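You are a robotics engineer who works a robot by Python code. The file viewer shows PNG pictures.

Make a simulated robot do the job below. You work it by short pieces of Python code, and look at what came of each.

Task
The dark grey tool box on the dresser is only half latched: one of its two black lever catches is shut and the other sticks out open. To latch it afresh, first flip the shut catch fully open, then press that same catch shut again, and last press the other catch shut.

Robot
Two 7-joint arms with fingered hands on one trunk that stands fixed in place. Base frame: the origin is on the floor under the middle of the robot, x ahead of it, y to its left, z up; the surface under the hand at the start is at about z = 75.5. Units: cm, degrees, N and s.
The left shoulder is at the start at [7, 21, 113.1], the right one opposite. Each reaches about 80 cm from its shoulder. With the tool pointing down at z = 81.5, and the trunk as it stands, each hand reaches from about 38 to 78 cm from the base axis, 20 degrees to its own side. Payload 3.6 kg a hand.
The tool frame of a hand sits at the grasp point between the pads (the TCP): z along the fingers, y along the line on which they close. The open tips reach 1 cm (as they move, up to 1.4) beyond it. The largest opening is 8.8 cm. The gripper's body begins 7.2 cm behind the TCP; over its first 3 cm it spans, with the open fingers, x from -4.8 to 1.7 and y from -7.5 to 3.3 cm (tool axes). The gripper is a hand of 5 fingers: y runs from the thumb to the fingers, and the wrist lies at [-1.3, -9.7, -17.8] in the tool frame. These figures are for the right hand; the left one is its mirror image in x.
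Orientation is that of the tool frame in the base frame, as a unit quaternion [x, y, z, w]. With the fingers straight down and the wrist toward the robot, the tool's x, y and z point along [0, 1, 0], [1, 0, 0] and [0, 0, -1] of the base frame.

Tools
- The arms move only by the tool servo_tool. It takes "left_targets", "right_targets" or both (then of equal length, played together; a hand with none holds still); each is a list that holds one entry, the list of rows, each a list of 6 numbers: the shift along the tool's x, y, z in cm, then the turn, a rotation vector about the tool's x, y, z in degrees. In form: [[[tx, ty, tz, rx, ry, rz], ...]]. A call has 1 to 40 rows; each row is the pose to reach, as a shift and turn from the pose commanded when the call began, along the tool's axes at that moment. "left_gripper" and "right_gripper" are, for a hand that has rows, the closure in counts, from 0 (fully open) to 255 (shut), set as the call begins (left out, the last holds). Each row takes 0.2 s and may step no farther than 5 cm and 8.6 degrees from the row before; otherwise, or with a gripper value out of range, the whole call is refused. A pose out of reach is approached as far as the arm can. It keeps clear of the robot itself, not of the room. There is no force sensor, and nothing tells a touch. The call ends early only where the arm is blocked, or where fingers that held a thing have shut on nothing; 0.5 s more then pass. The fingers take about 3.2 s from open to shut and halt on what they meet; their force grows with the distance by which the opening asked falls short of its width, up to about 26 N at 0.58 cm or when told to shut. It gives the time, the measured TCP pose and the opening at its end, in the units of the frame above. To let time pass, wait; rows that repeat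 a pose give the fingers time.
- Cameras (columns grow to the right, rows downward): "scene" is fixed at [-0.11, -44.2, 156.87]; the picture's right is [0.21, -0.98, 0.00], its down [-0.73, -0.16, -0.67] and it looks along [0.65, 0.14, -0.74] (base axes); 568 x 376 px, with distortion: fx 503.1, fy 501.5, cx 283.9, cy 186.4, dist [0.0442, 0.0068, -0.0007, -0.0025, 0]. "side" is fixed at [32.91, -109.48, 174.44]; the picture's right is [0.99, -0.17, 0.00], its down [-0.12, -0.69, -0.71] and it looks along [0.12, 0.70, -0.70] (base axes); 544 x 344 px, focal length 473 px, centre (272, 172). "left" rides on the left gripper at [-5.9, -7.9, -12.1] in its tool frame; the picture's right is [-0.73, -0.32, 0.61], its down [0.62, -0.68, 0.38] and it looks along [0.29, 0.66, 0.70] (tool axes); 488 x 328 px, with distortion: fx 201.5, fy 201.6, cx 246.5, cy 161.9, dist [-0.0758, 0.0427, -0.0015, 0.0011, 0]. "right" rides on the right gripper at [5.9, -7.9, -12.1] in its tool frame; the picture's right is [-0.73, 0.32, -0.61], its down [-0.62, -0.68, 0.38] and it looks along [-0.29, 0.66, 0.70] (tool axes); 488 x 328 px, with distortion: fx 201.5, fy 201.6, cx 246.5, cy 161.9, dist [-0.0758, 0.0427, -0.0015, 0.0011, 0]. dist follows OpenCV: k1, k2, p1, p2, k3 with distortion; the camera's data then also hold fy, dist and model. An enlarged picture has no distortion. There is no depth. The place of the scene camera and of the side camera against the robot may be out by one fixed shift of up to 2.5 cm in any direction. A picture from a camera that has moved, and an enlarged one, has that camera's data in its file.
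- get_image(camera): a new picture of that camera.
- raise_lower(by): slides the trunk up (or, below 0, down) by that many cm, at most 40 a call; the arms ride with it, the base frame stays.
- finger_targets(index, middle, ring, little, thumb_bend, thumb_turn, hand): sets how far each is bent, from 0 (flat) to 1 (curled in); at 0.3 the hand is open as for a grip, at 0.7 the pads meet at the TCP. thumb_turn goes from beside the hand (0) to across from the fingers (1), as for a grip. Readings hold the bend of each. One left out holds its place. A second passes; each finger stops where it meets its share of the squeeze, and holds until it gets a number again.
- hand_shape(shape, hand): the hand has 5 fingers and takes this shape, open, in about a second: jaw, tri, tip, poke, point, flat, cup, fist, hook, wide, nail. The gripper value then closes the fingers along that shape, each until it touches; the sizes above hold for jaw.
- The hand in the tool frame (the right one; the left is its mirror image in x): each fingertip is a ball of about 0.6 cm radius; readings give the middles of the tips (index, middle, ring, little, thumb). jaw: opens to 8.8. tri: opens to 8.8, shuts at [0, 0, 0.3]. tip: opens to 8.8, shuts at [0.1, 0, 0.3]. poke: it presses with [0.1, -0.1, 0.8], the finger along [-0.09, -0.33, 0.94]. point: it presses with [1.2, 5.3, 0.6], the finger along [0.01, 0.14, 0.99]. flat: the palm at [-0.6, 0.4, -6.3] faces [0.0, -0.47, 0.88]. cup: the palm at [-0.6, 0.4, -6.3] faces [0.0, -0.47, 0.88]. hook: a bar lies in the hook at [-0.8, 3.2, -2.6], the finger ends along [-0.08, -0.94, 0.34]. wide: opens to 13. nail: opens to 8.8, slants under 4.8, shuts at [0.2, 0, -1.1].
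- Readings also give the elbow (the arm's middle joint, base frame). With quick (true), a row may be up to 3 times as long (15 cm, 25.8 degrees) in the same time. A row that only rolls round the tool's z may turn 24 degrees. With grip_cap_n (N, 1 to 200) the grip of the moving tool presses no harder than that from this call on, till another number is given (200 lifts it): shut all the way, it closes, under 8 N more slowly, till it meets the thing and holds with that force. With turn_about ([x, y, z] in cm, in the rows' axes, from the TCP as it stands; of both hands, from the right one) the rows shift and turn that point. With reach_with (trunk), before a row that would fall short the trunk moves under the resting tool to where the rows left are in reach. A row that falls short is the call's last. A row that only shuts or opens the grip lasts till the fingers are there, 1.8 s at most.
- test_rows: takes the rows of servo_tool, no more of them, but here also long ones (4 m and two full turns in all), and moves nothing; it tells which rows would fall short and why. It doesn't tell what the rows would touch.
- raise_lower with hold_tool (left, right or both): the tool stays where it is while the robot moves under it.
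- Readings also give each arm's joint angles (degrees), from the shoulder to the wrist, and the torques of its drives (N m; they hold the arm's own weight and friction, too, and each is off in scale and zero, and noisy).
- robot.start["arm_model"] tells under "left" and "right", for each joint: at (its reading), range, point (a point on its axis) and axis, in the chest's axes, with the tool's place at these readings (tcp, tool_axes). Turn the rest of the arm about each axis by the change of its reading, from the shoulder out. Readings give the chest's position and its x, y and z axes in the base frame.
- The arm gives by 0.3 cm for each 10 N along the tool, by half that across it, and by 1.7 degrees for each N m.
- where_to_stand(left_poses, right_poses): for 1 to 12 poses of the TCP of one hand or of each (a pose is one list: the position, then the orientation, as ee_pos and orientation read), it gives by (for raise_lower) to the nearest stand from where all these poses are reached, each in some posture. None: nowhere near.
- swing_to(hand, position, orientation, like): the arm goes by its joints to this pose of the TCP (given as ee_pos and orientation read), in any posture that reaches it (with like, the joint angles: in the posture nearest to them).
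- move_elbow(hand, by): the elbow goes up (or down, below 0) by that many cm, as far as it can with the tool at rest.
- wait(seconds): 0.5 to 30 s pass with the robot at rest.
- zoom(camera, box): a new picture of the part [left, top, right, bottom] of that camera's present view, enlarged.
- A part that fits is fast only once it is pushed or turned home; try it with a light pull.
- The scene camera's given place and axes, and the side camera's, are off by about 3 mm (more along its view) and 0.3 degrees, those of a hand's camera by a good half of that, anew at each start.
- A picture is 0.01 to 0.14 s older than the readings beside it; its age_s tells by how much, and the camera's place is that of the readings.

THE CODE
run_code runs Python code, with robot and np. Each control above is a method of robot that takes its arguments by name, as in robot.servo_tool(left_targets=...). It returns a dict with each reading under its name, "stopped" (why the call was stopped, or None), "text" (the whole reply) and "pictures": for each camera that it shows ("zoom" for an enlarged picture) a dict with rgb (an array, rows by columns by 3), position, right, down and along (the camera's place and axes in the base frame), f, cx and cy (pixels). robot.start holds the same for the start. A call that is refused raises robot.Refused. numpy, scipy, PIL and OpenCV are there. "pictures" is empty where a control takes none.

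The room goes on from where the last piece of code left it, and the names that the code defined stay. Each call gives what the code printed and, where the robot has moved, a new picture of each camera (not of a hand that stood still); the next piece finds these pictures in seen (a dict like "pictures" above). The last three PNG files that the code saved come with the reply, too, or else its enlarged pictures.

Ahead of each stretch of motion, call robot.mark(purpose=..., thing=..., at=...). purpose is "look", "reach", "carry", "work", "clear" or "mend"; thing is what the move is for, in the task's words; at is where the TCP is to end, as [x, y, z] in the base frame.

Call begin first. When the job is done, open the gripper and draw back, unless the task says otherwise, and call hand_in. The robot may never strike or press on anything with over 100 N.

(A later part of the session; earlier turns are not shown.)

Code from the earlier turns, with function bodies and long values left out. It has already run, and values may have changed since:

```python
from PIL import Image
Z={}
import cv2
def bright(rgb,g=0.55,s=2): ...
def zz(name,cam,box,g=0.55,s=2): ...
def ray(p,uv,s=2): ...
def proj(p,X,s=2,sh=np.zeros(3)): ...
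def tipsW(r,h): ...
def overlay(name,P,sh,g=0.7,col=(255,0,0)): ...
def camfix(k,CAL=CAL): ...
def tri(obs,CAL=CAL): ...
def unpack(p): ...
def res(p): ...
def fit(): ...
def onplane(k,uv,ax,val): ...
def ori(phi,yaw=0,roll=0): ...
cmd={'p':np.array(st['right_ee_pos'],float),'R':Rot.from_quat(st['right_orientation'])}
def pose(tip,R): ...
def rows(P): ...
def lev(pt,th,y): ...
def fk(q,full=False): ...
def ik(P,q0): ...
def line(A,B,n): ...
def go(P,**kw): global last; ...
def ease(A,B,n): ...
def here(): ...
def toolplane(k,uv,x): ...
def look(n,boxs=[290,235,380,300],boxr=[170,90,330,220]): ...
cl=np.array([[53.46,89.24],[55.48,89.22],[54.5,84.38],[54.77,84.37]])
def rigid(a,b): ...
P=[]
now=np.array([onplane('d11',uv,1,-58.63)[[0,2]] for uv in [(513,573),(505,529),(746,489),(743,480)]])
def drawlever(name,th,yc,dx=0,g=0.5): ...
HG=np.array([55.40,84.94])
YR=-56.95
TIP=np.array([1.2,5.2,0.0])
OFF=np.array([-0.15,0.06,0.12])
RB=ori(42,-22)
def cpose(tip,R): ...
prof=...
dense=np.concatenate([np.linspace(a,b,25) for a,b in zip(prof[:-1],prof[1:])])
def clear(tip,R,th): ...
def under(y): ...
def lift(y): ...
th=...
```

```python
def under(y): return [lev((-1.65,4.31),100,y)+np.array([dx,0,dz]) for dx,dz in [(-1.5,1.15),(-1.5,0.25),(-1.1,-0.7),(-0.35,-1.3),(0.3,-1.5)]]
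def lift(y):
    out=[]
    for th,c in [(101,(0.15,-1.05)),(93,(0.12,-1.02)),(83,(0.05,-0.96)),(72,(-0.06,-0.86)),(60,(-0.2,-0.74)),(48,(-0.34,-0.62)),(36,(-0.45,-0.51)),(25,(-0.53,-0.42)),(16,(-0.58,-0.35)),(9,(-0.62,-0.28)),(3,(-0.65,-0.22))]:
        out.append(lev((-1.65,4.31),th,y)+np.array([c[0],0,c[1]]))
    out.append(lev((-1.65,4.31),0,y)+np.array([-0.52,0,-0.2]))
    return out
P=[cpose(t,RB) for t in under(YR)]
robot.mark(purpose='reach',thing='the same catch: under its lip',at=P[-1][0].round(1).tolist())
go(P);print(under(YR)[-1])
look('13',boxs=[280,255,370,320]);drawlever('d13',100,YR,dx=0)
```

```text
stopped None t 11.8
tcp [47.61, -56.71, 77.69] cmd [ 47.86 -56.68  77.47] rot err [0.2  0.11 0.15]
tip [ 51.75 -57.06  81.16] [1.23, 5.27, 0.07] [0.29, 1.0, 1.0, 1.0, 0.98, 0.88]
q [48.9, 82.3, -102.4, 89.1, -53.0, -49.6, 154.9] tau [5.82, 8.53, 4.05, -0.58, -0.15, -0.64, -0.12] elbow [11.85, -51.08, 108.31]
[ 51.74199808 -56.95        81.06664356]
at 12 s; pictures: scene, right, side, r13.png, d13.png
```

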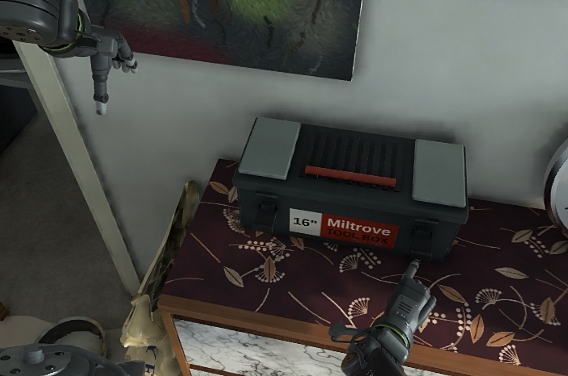

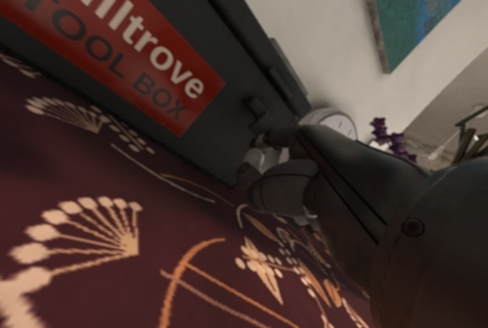

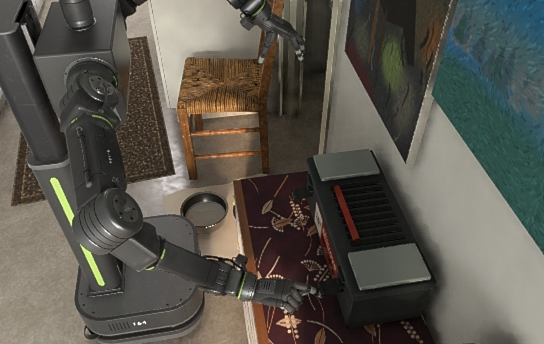

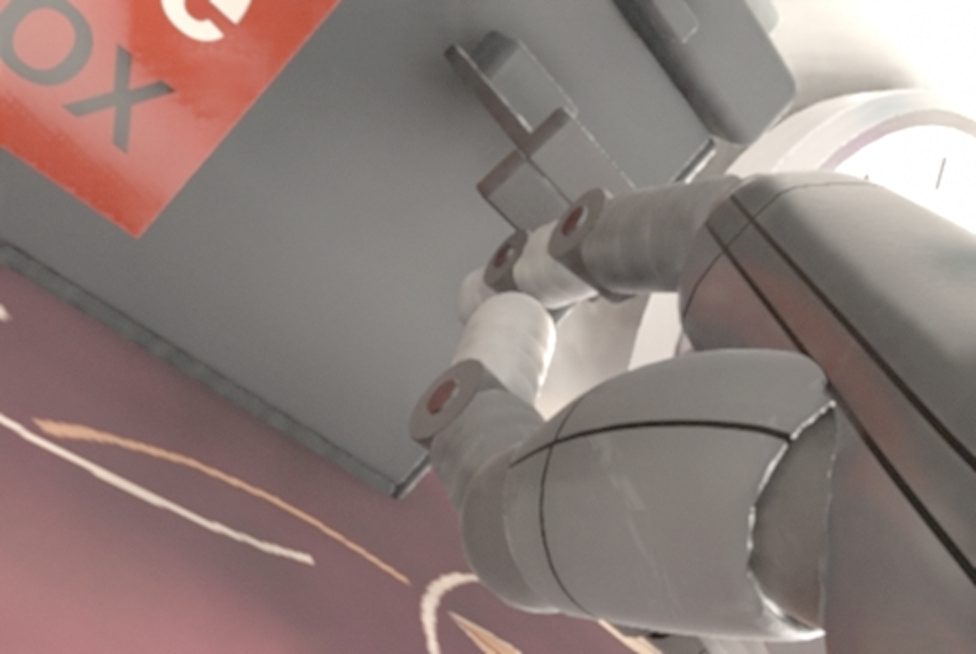

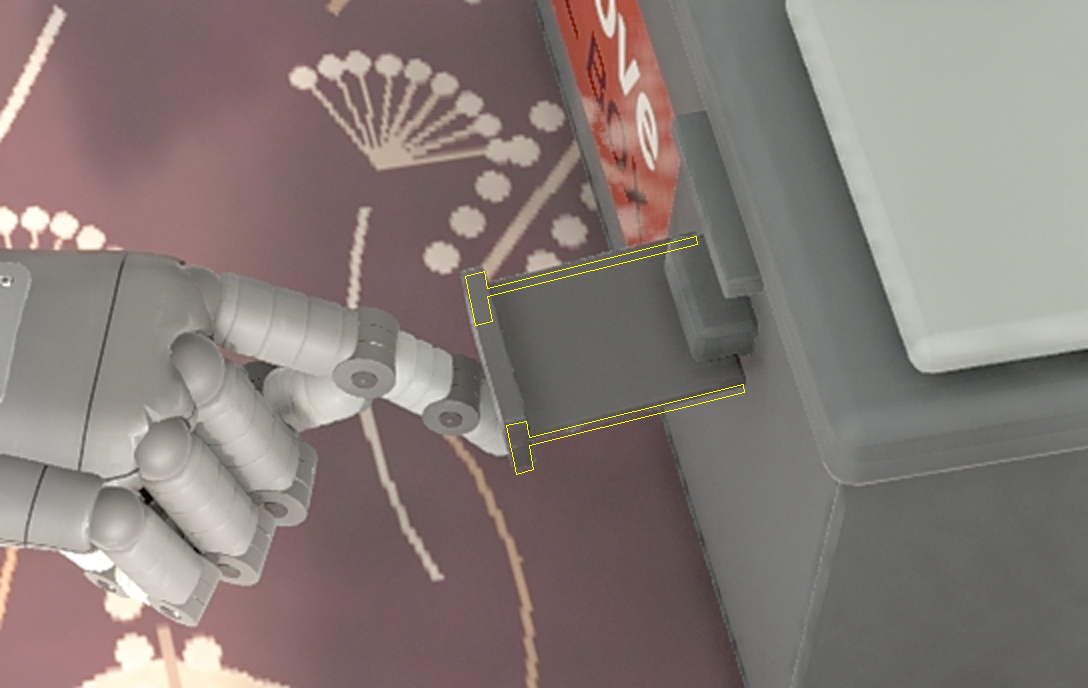

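```python
P=[cpose(t,RB) for t in lift(YR)]
robot.mark(purpose='work',thing='the same catch: press it shut again',at=P[-1][0].round(1).tolist())
go(P);print(lift(YR)[-1])
look('14',boxs=[305,250,375,300]);drawlever('d14',0,-56.87,dx=0)
```

```text
stopped None t 14.7
tcp [49.04, -56.63, 85.65] cmd [ 49.35 -56.68  85.45] rot err [ 0.13 -0.25  0.14]
tip [ 52.92 -57.02  88.94] [1.09, 4.98, 0.08] [0.31, 1.0, 1.0, 1.0, 0.98, 0.88]
q [54.0, 91.3, -94.9, 99.4, -43.9, -41.2, 141.8] tau [5.41, 6.57, 5.68, -0.52, -0.47, -0.54, -0.06] elbow [8.64, -51.92, 112.06]
[ 53.23 -56.95  89.05]
at 15 s; pictures: scene, right, side, r14.png, d14.png
```

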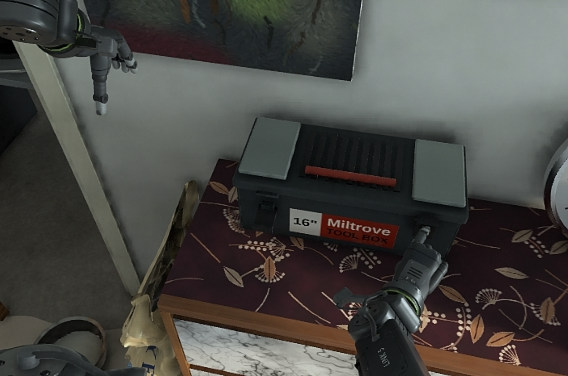

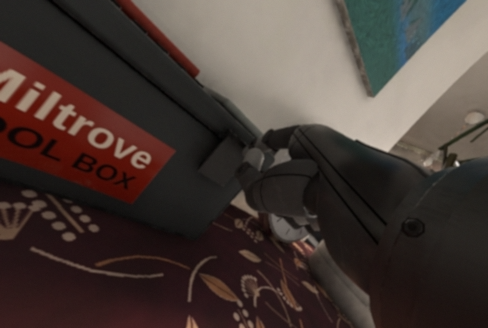

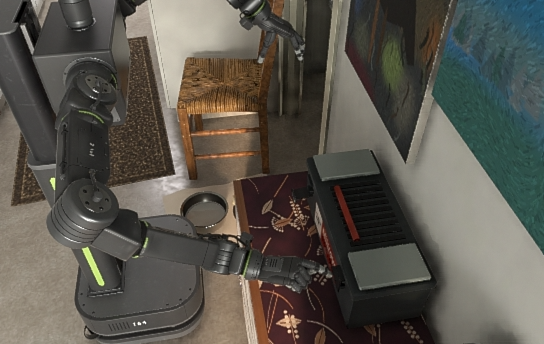

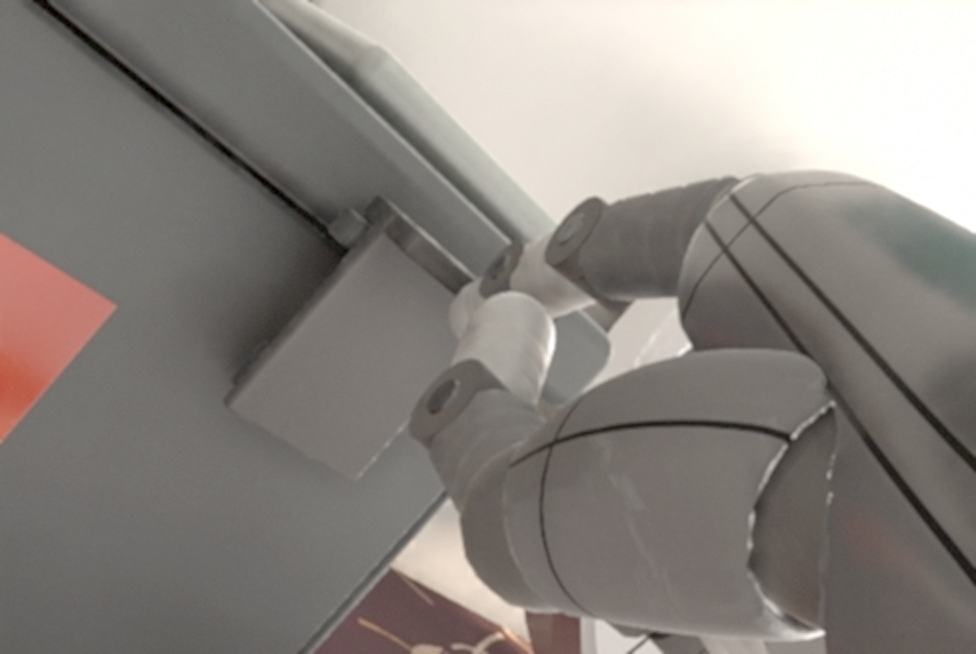

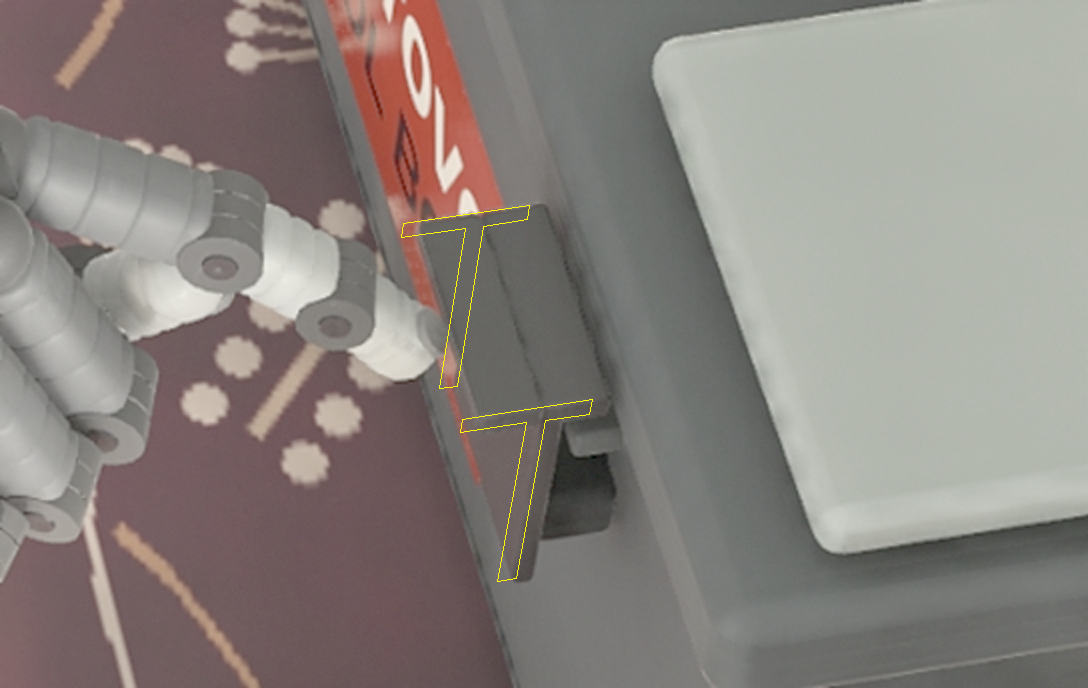

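```python
zz('d15','side',[310,255,370,295])
zz('d16','side',[280,175,340,215])
def shift(a,b,box):
    A=cv2.cvtColor(bright(Z[a]['rgb']),cv2.COLOR_RGB2GRAY);B=cv2.cvtColor(bright(Z[b]['rgb']),cv2.COLOR_RGB2GRAY)
    x0,y0,x1,y1=box;m=cv2.matchTemplate(B,A[y0:y1,x0:x1],cv2.TM_CCOEFF_NORMED);_,v,_,l=cv2.minMaxLoc(m);return l[0]-x0,l[1]-y0,round(v,2)
for n,b in {'pad':(840,540,940,620),'lip':(420,400,530,470),'keeper':(552,445,630,490),'platebot':(470,600,520,655),'block':(540,520,625,600)}.items(): print(n,shift('d3','d15',b))
for n,b in {'pad':(715,40,800,110),'T':(255,380,310,480),'keeper':(530,150,610,205),'block':(510,260,610,340)}.items(): print('L',n,shift('d2','d16',b))
print(Z['d15']['f']*2/100)
zz('s5','scene',[225,170,305,245])
```

```text
pad (21, -1, 1.0)
lip (20, 1, 0.8)
keeper (19, 0, 0.96)
platebot (19, 0, 0.94)
block (19, 0, 0.99)
L pad (5, 1, 1.0)
L T (5, 3, 0.85)
L keeper (5, 1, 0.96)
L block (4, 2, 0.96)
81.282
at 15 s; pictures: d15.png, d16.png, s5.png
```

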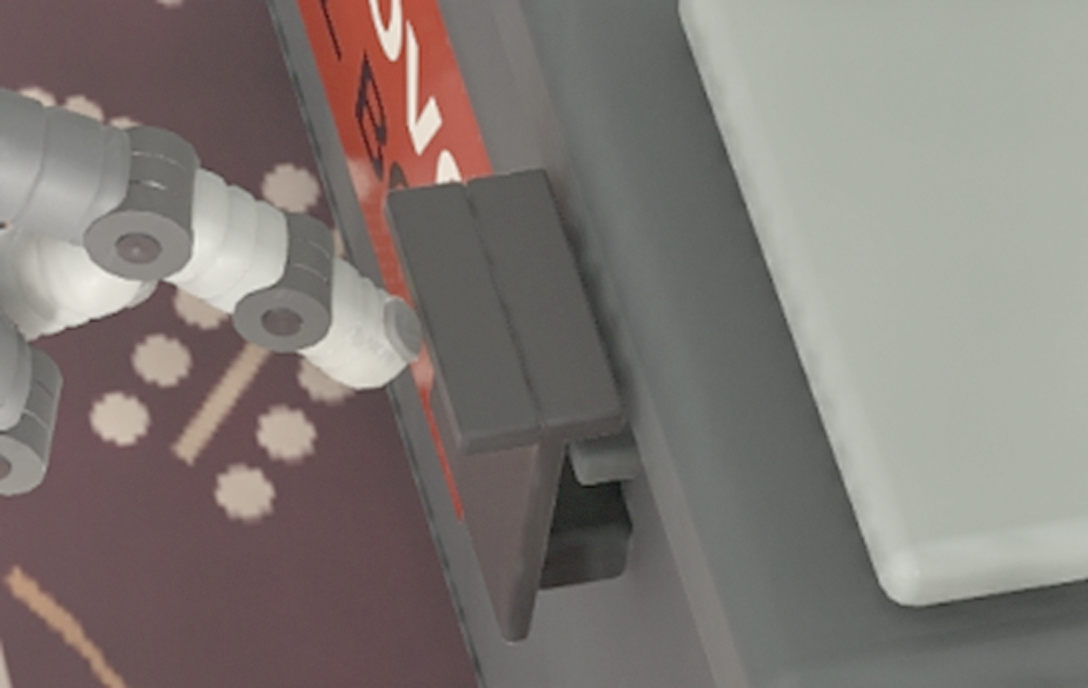

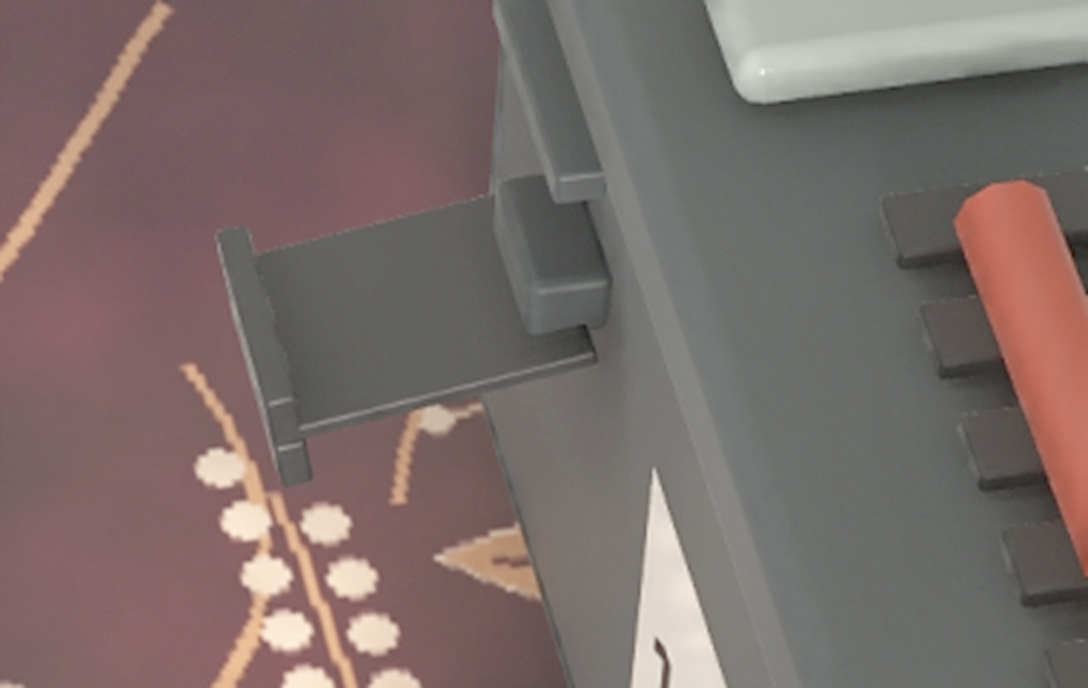

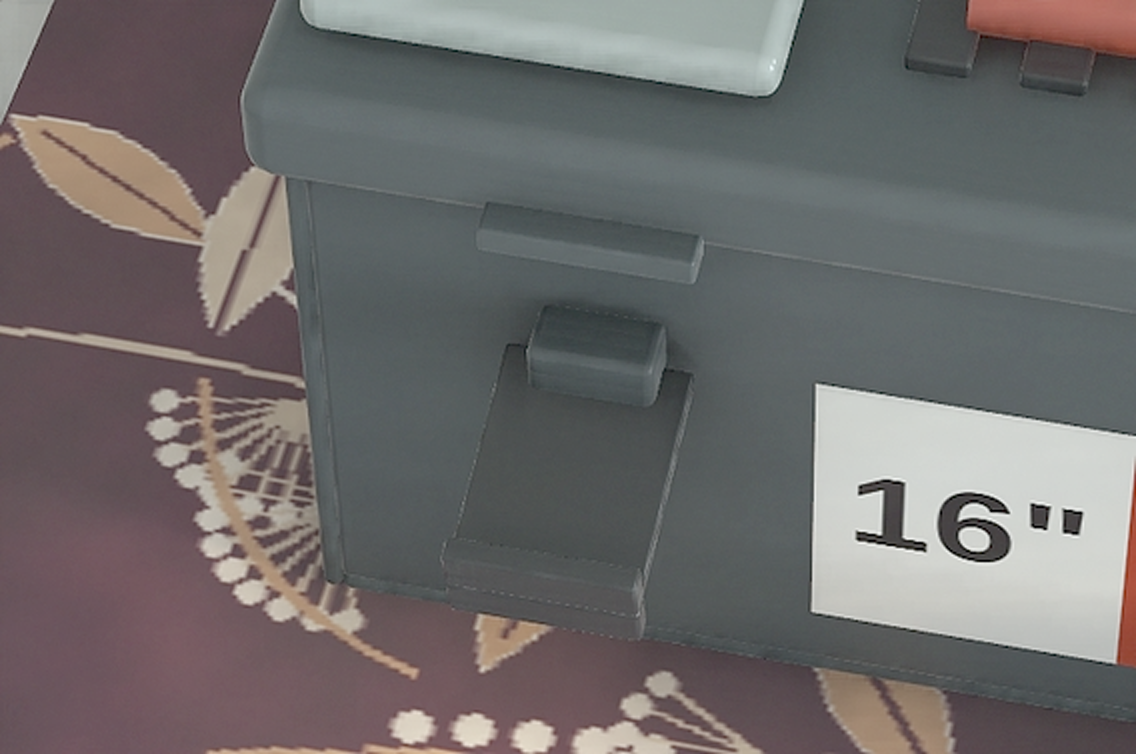

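```python
from scipy.interpolate import CubicSpline
HG=np.array([55.18,84.94]);YL=-28.96
RC=ori(42,3)
t0=cmd['p']+cmd['R'].apply(TIP)+OFF
end=under(YL)[-1]
K=np.array([t0,[51.3,-56.2,88.8],[49.3,-50,86.6],[48.8,-40,83.2],[49.5,-32,81.5],[50.6,-29.4,81.12],end])
ts=np.array([0,2,4.3,7,9.8,11.6,13])
cs=CubicSpline(ts,K,bc_type='natural')
T=cs(np.arange(1,14));print(T.round(1))
P=[cpose(t,ori(42,-22+25*np.clip((t[1]-t0[1])/(end[1]-t0[1]),0,1))) for t in T]
t=robot.test_rows(right_targets=[rows(P+[cpose(x,RC) for x in lift(YL)])]);print(t['text'])
print([round(clear(x,RC,100),2) for x in T[-5:]])
if 'every row' in t['text']:
    robot.mark(purpose='reach',thing='the other (open) catch: under its lip',at=P[-1][0].round(1).tolist())
    go(P);print(end)
    look('17',boxs=[260,175,340,230]);zz('d18','side',[310,255,370,295])
    for n,b in {'pad':(840,540,940,620),'lip':(420,400,530,470),'keeper':(552,445,630,490),'platebot':(470,600,520,655)}.items(): print(n,shift('d3','d18',b))
```

```text
[[ 52.3 -57.   89.1]
 [ 51.3 -56.2  88.8]
 [ 50.3 -54.1  88.1]
 [ 49.5 -51.   87. ]
 [ 49.  -47.4  85.7]
 [ 48.8 -43.7  84.4]
 [ 48.8 -40.   83.2]
 [ 48.9 -36.7  82.4]
 [ 49.2 -33.9  81.8]
 [ 49.6 -31.6  81.4]
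 [ 50.2 -30.   81.2]
 [ 50.9 -29.2  81.1]
 [ 51.5 -29.   81.1]]
every row is in reach
right fingertips at the last pose, as now bent (base frame): [[53.0, -29.1, 88.9], [45.7, -31.4, 88.8], [45.2, -32.7, 89.0], [45.1, -33.7, 89.2], [49.6, -28.9, 89.1]]
[np.float64(1.51), np.float64(1.29), np.float64(1.02), np.float64(0.69), np.float64(0.29)]
stopped None t 17.9
tcp [47.74, -30.31, 77.7] cmd [ 47.88 -30.42  77.47] rot err [-0.24 -0.06  0.12]
tip [ 51.54 -28.9   81.28] [1.19, 5.27, -0.07] [0.29, 1.0, 1.0, 1.0, 0.98, 0.88]
q [49.0, 72.1, -104.1, 113.7, -55.4, -56.9, 130.6] tau [6.26, 6.23, 4.02, 1.67, -0.53, -0.36, -0.05] elbow [15.69, -49.49, 104.62]
[ 51.52199808 -28.96        81.06664356]
pad (31, 0, 1.0)
lip (28, 3, 0.94)
keeper (27, 2, 0.97)
platebot (27, 2, 0.99)
at 18 s; pictures: scene, right, side, d17.png, r17.png, d18.png
```

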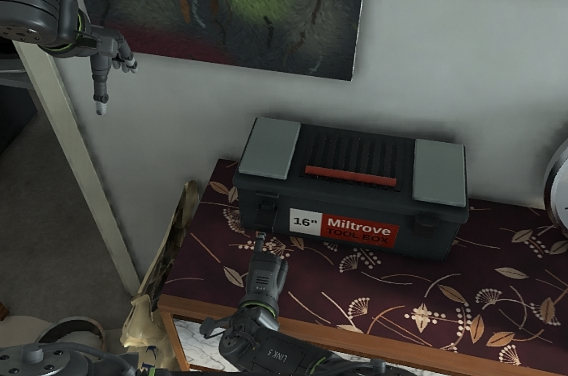

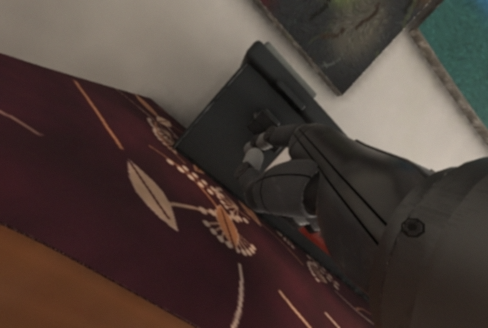

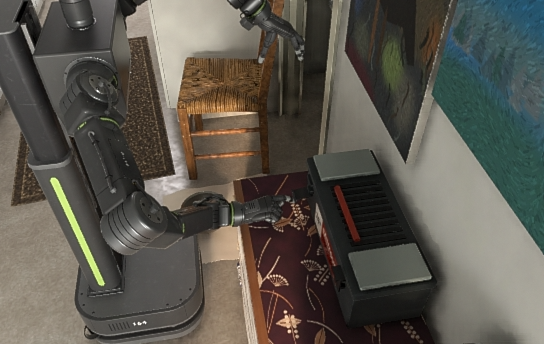

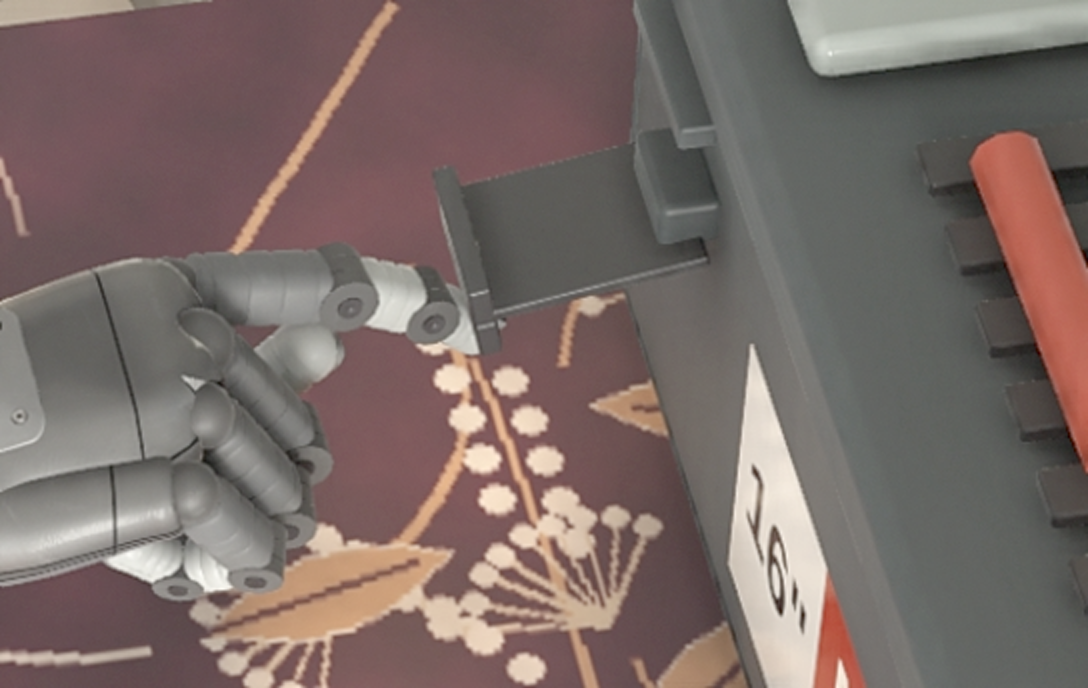

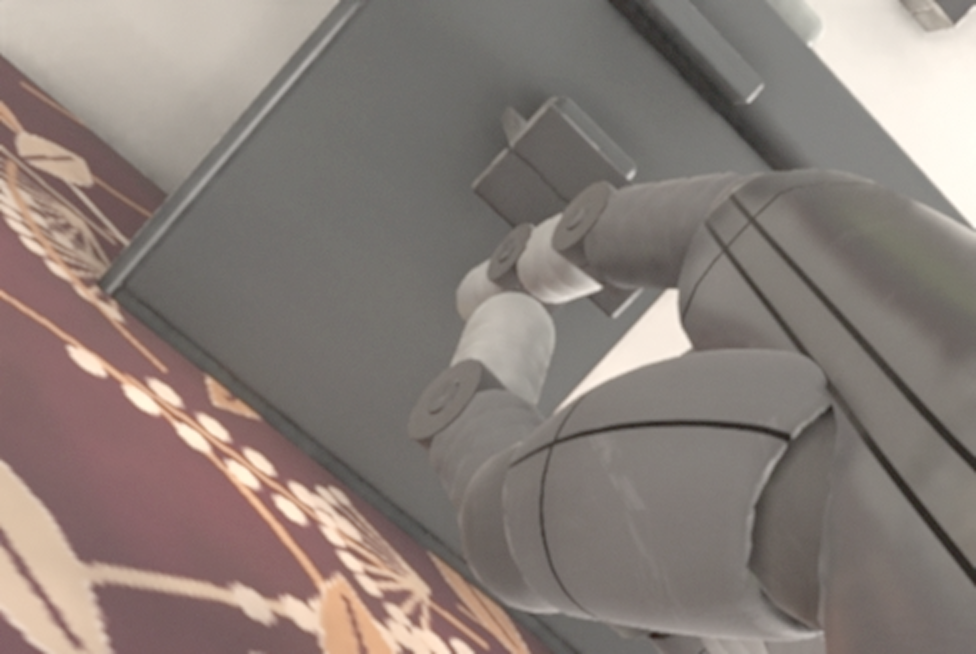

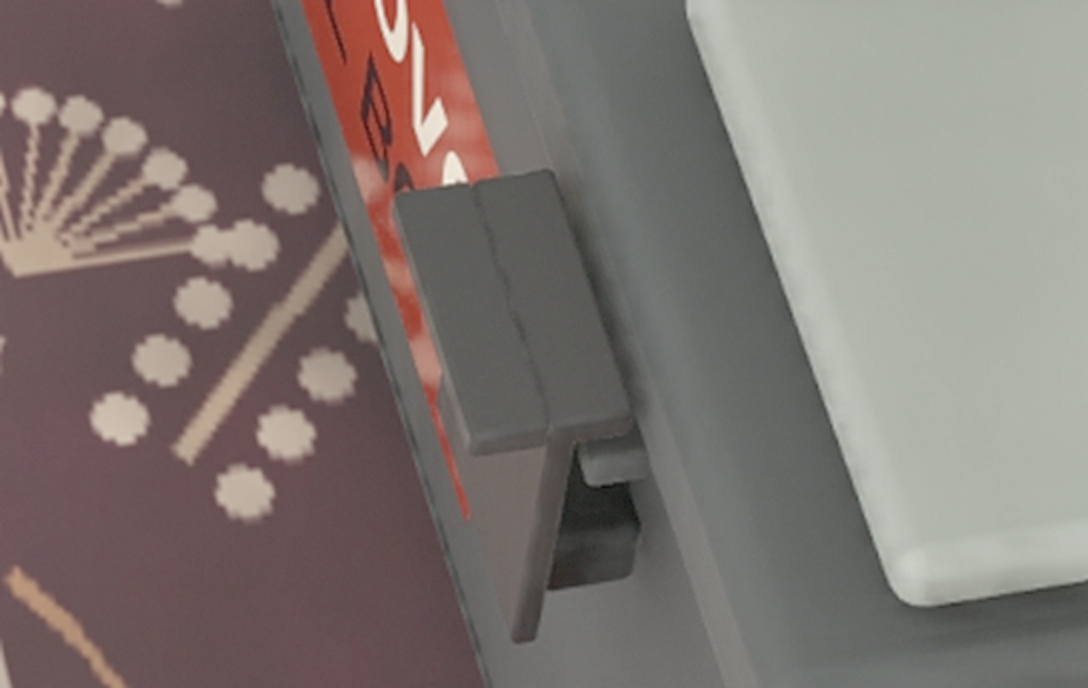

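```python
zz('d19','side',[280,175,340,215])
s=shift('d2','d19',(530,150,610,205));print(s)
HG=np.array([55.12+s[0]/69,84.94])
P=[cpose(t,RC) for t in lift(YL)]
robot.mark(purpose='work',thing='the other catch: press it shut',at=P[-1][0].round(1).tolist())
go(P);print(lift(YL)[-1])
zz('d20','side',[280,165,340,205]);zz('r20','right',[170,90,330,220]);zz('s6','scene',[225,170,305,245])
def drawlever(name,th,yc,g=0.5):
    im=bright(Z[name]['rgb'],g,2).copy();c=camfix(name)
    for y in (yc-1.76,yc+1.76):
        uv=proj(c,np.array([lev(p,th,y) for p in prof]))
        cv2.polylines(im,[uv.round().astype(np.int32)],True,(255,255,0),1)
    Image.fromarray(im).save(name+'.png')
drawlever('d20',0,YL)
```

```text
(8, 3, 0.97)
stopped None t 20.8
tcp [49.05, -30.43, 85.73] cmd [ 49.42 -30.42  85.45] rot err [-0.16 -0.13  0.15]
tip [ 52.76 -29.09  89.17] [1.12, 5.11, -0.02] [0.3, 1.0, 1.0, 1.0, 0.98, 0.88]
q [55.1, 80.3, -97.8, 124.5, -43.2, -50.3, 119.7] tau [7.03, 5.23, 5.34, 1.3, -0.46, -0.54, -0.1] elbow [13.21, -50.8, 108.24]
[ 53.06594203 -28.96        89.05      ]
at 21 s; pictures: scene, right, side, r20.png, s6.png, d20.png
```

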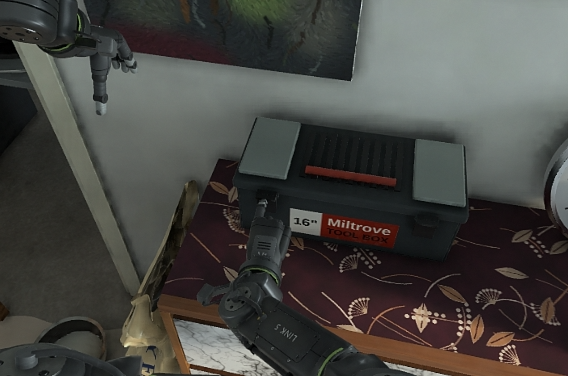

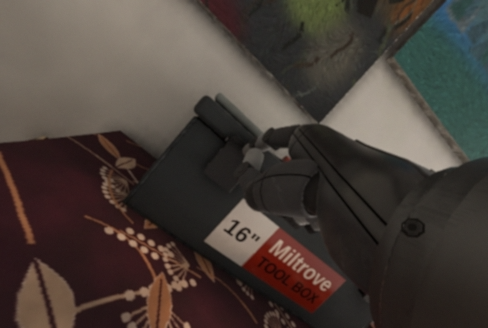

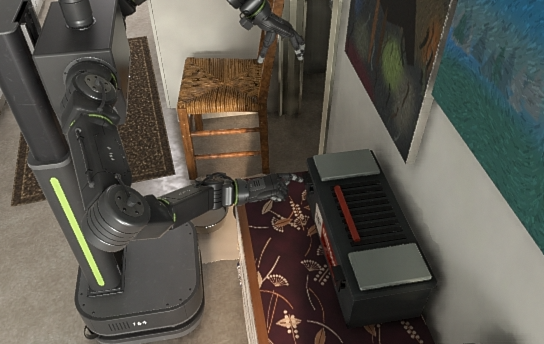

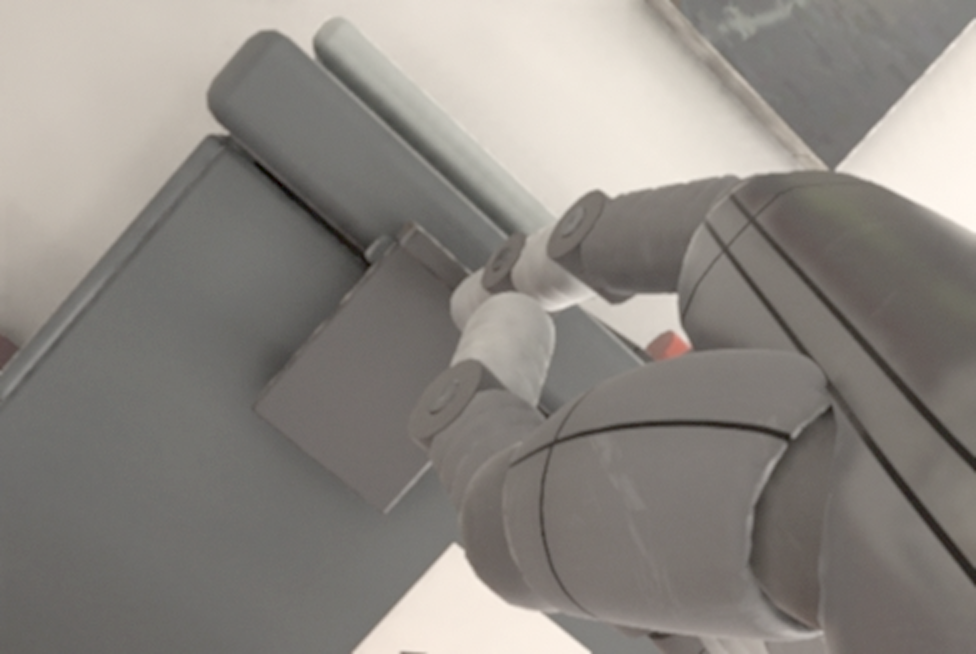

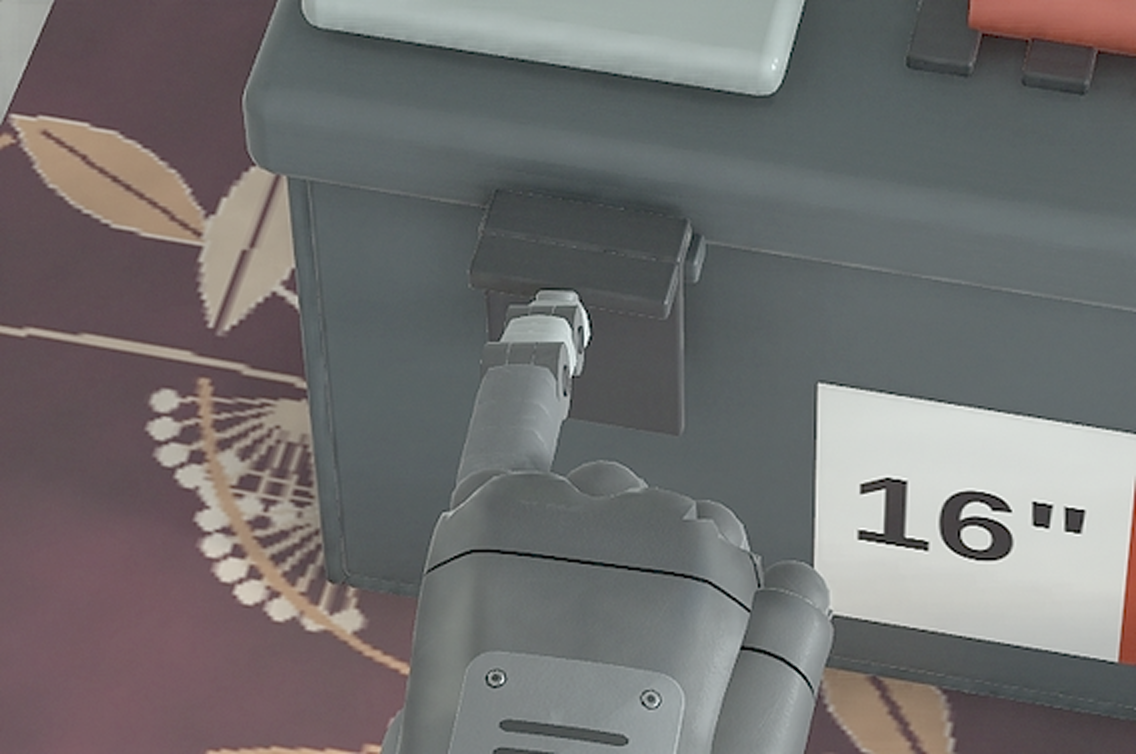

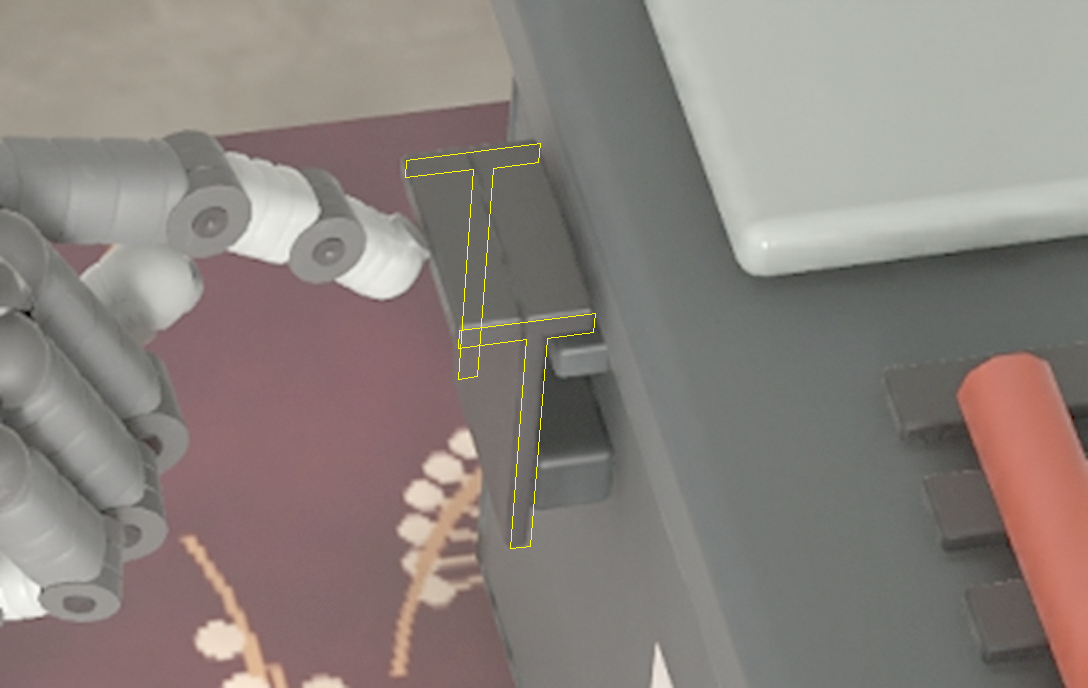

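```python
t0=cmd['p']+cmd['R'].apply(TIP)+OFF
K=np.array([t0,[50.6,-29.6,89.5],[46.5,-35,93.5],[44.5,-39,97]])
T=CubicSpline([0,2,5,8],K,bc_type='natural')(np.arange(1,9))
P=[cpose(t,ori(42-14*(i+1)/8,3-6*(i+1)/8)) for i,t in enumerate(T)]
t=robot.test_rows(right_targets=[rows(P)]);print(t['text'])
if 'every row' in t['text']:
    robot.mark(purpose='clear',thing='the tool box',at=P[-1][0].round(1).tolist())
    go(P)
    r=robot.hand_shape(shape='jaw',hand='right');print(r['right_finger_gap'],r['right_bend'],tipsW(r,'right').round(1))
    zz('d21','side',[280,165,340,205]);zz('d22','side',[310,255,370,295]);zz('s7','scene',[220,105,480,280])
    for n,b in {'lip':(420,400,530,470),'keeper':(552,445,630,490),'platebot':(470,600,520,655)}.items(): print('R',n,shift('d3','d22',b))
    for n,b in {'lip':(450,300,540,350),'keeper':(550,340,615,385),'platebot':(495,510,545,560)}.items(): print('L',n,shift('d20','d21',b))
```

```text
every row is in reach
right fingertips at the last pose, as now bent (base frame): [[44.5, -39.1, 97.0], [37.1, -40.6, 98.6], [36.6, -41.9, 98.9], [36.4, -42.9, 99.2], [41.2, -38.6, 97.9]]
stopped None t 23.0
tcp [39.83, -39.89, 94.57] cmd [ 40.   -40.02  94.44] rot err [0.04 0.01 0.17]
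tip [ 44.5  -39.02  96.97] [1.1, 5.21, 0.05] [0.29, 1.0, 1.0, 1.0, 0.98, 0.88]
q [57.5, 114.9, -84.4, 140.3, -5.0, -28.3, 98.0] tau [0.68, 6.57, 4.7, 0.59, -0.25, -0.13, -0.11] elbow [-1.34, -49.86, 118.63]
7.86 [0.3, 0.37, 0.35, 0.44, 0.33, 0.95] [[ 44.4 -39.6  96.7]
 [ 43.6 -41.   96.2]
 [ 43.6 -42.4  96.6]
 [ 42.3 -43.7  97.2]
 [ 35.7 -39.6  92.1]]
R lip (28, 3, 0.95)
R keeper (28, 2, 0.97)
R platebot (27, 2, 0.99)
L lip (0, 0, 0.97)
L keeper (0, 0, 1.0)
L platebot (0, 0, 0.99)
at 24 s; pictures: scene, right, side, d21.png, d22.png, s7.png
```

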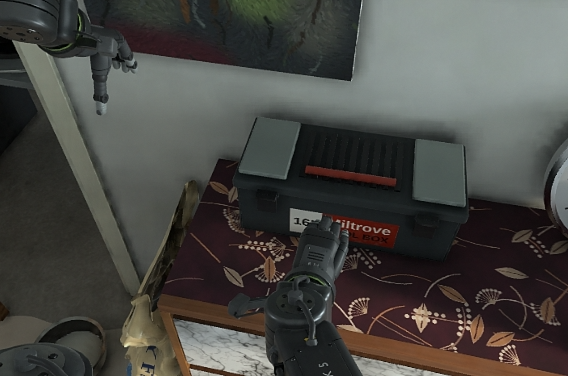

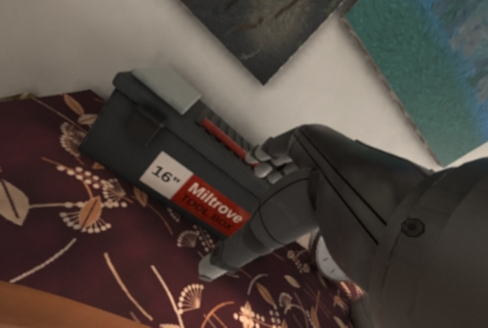

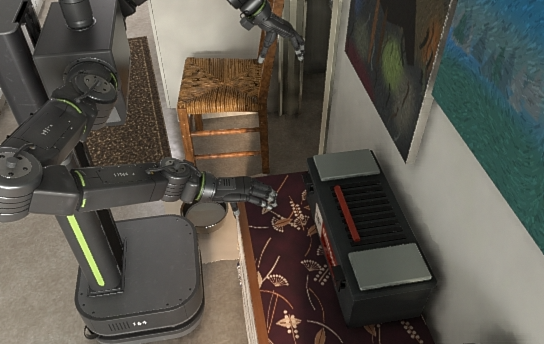

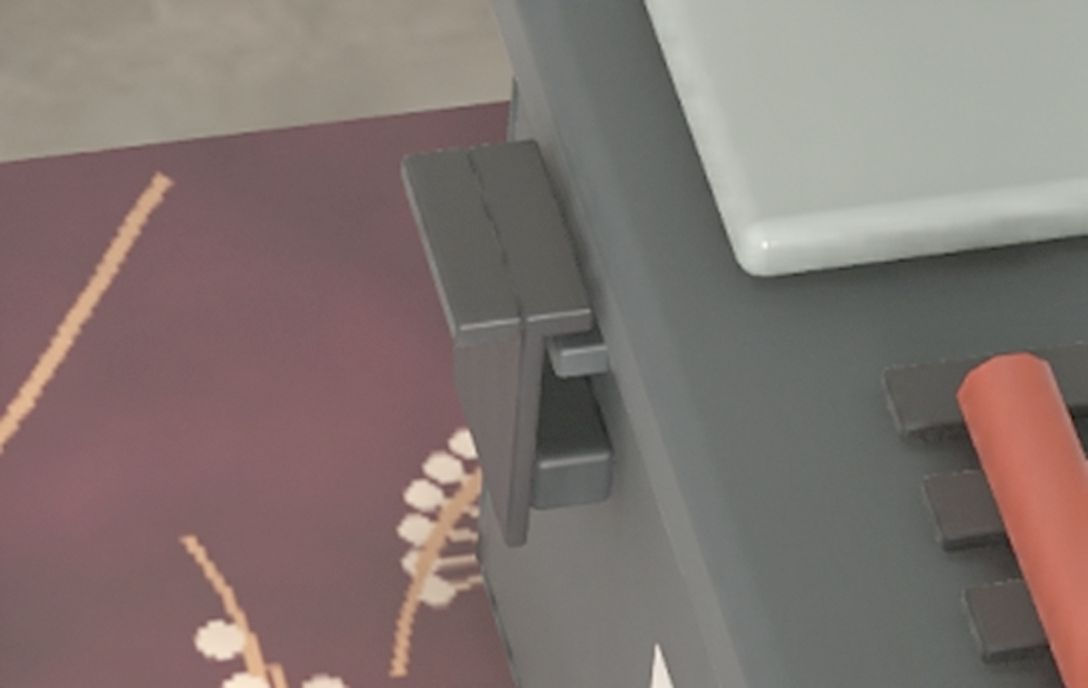

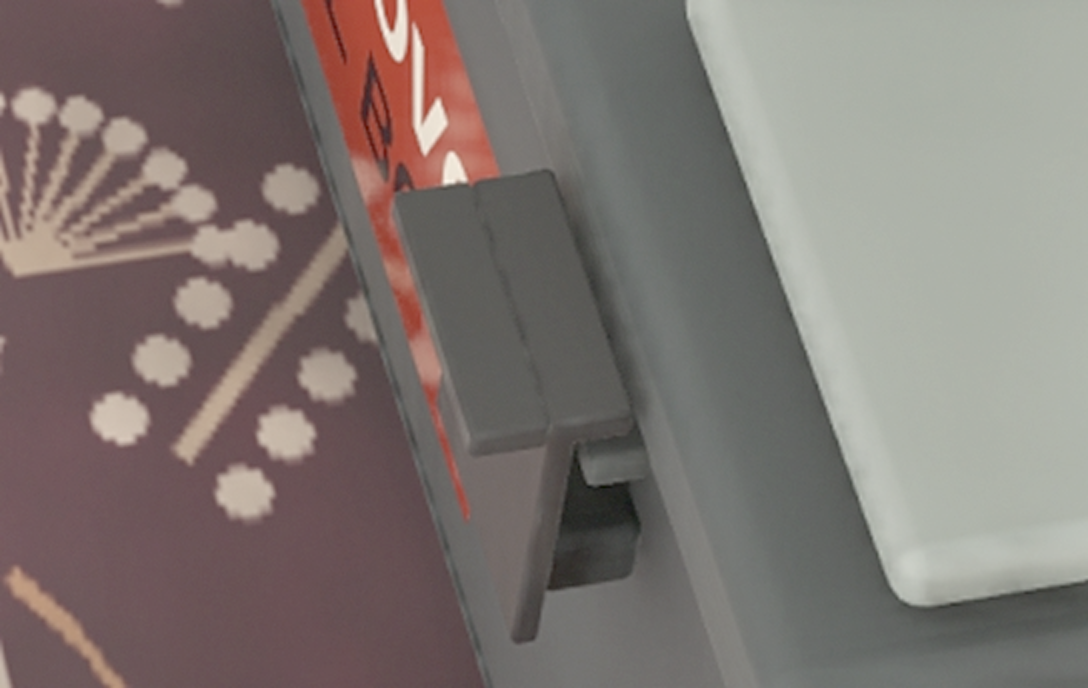

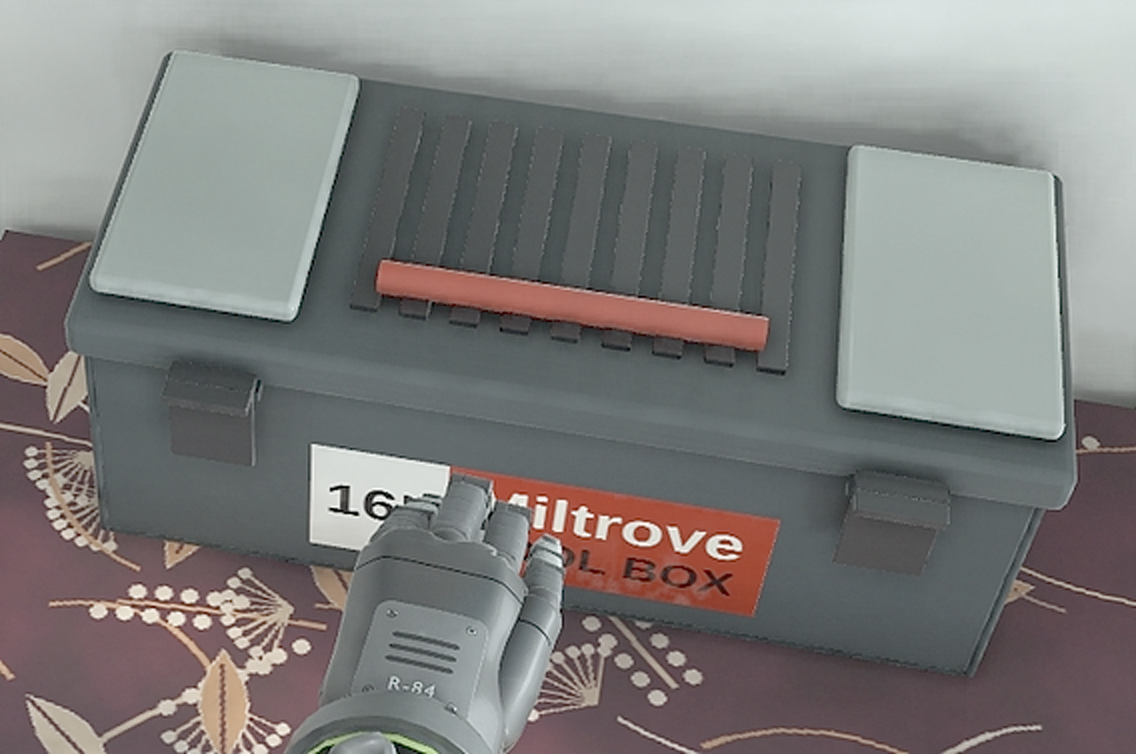

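Request:
hand_in()

```text
Handed in.
```

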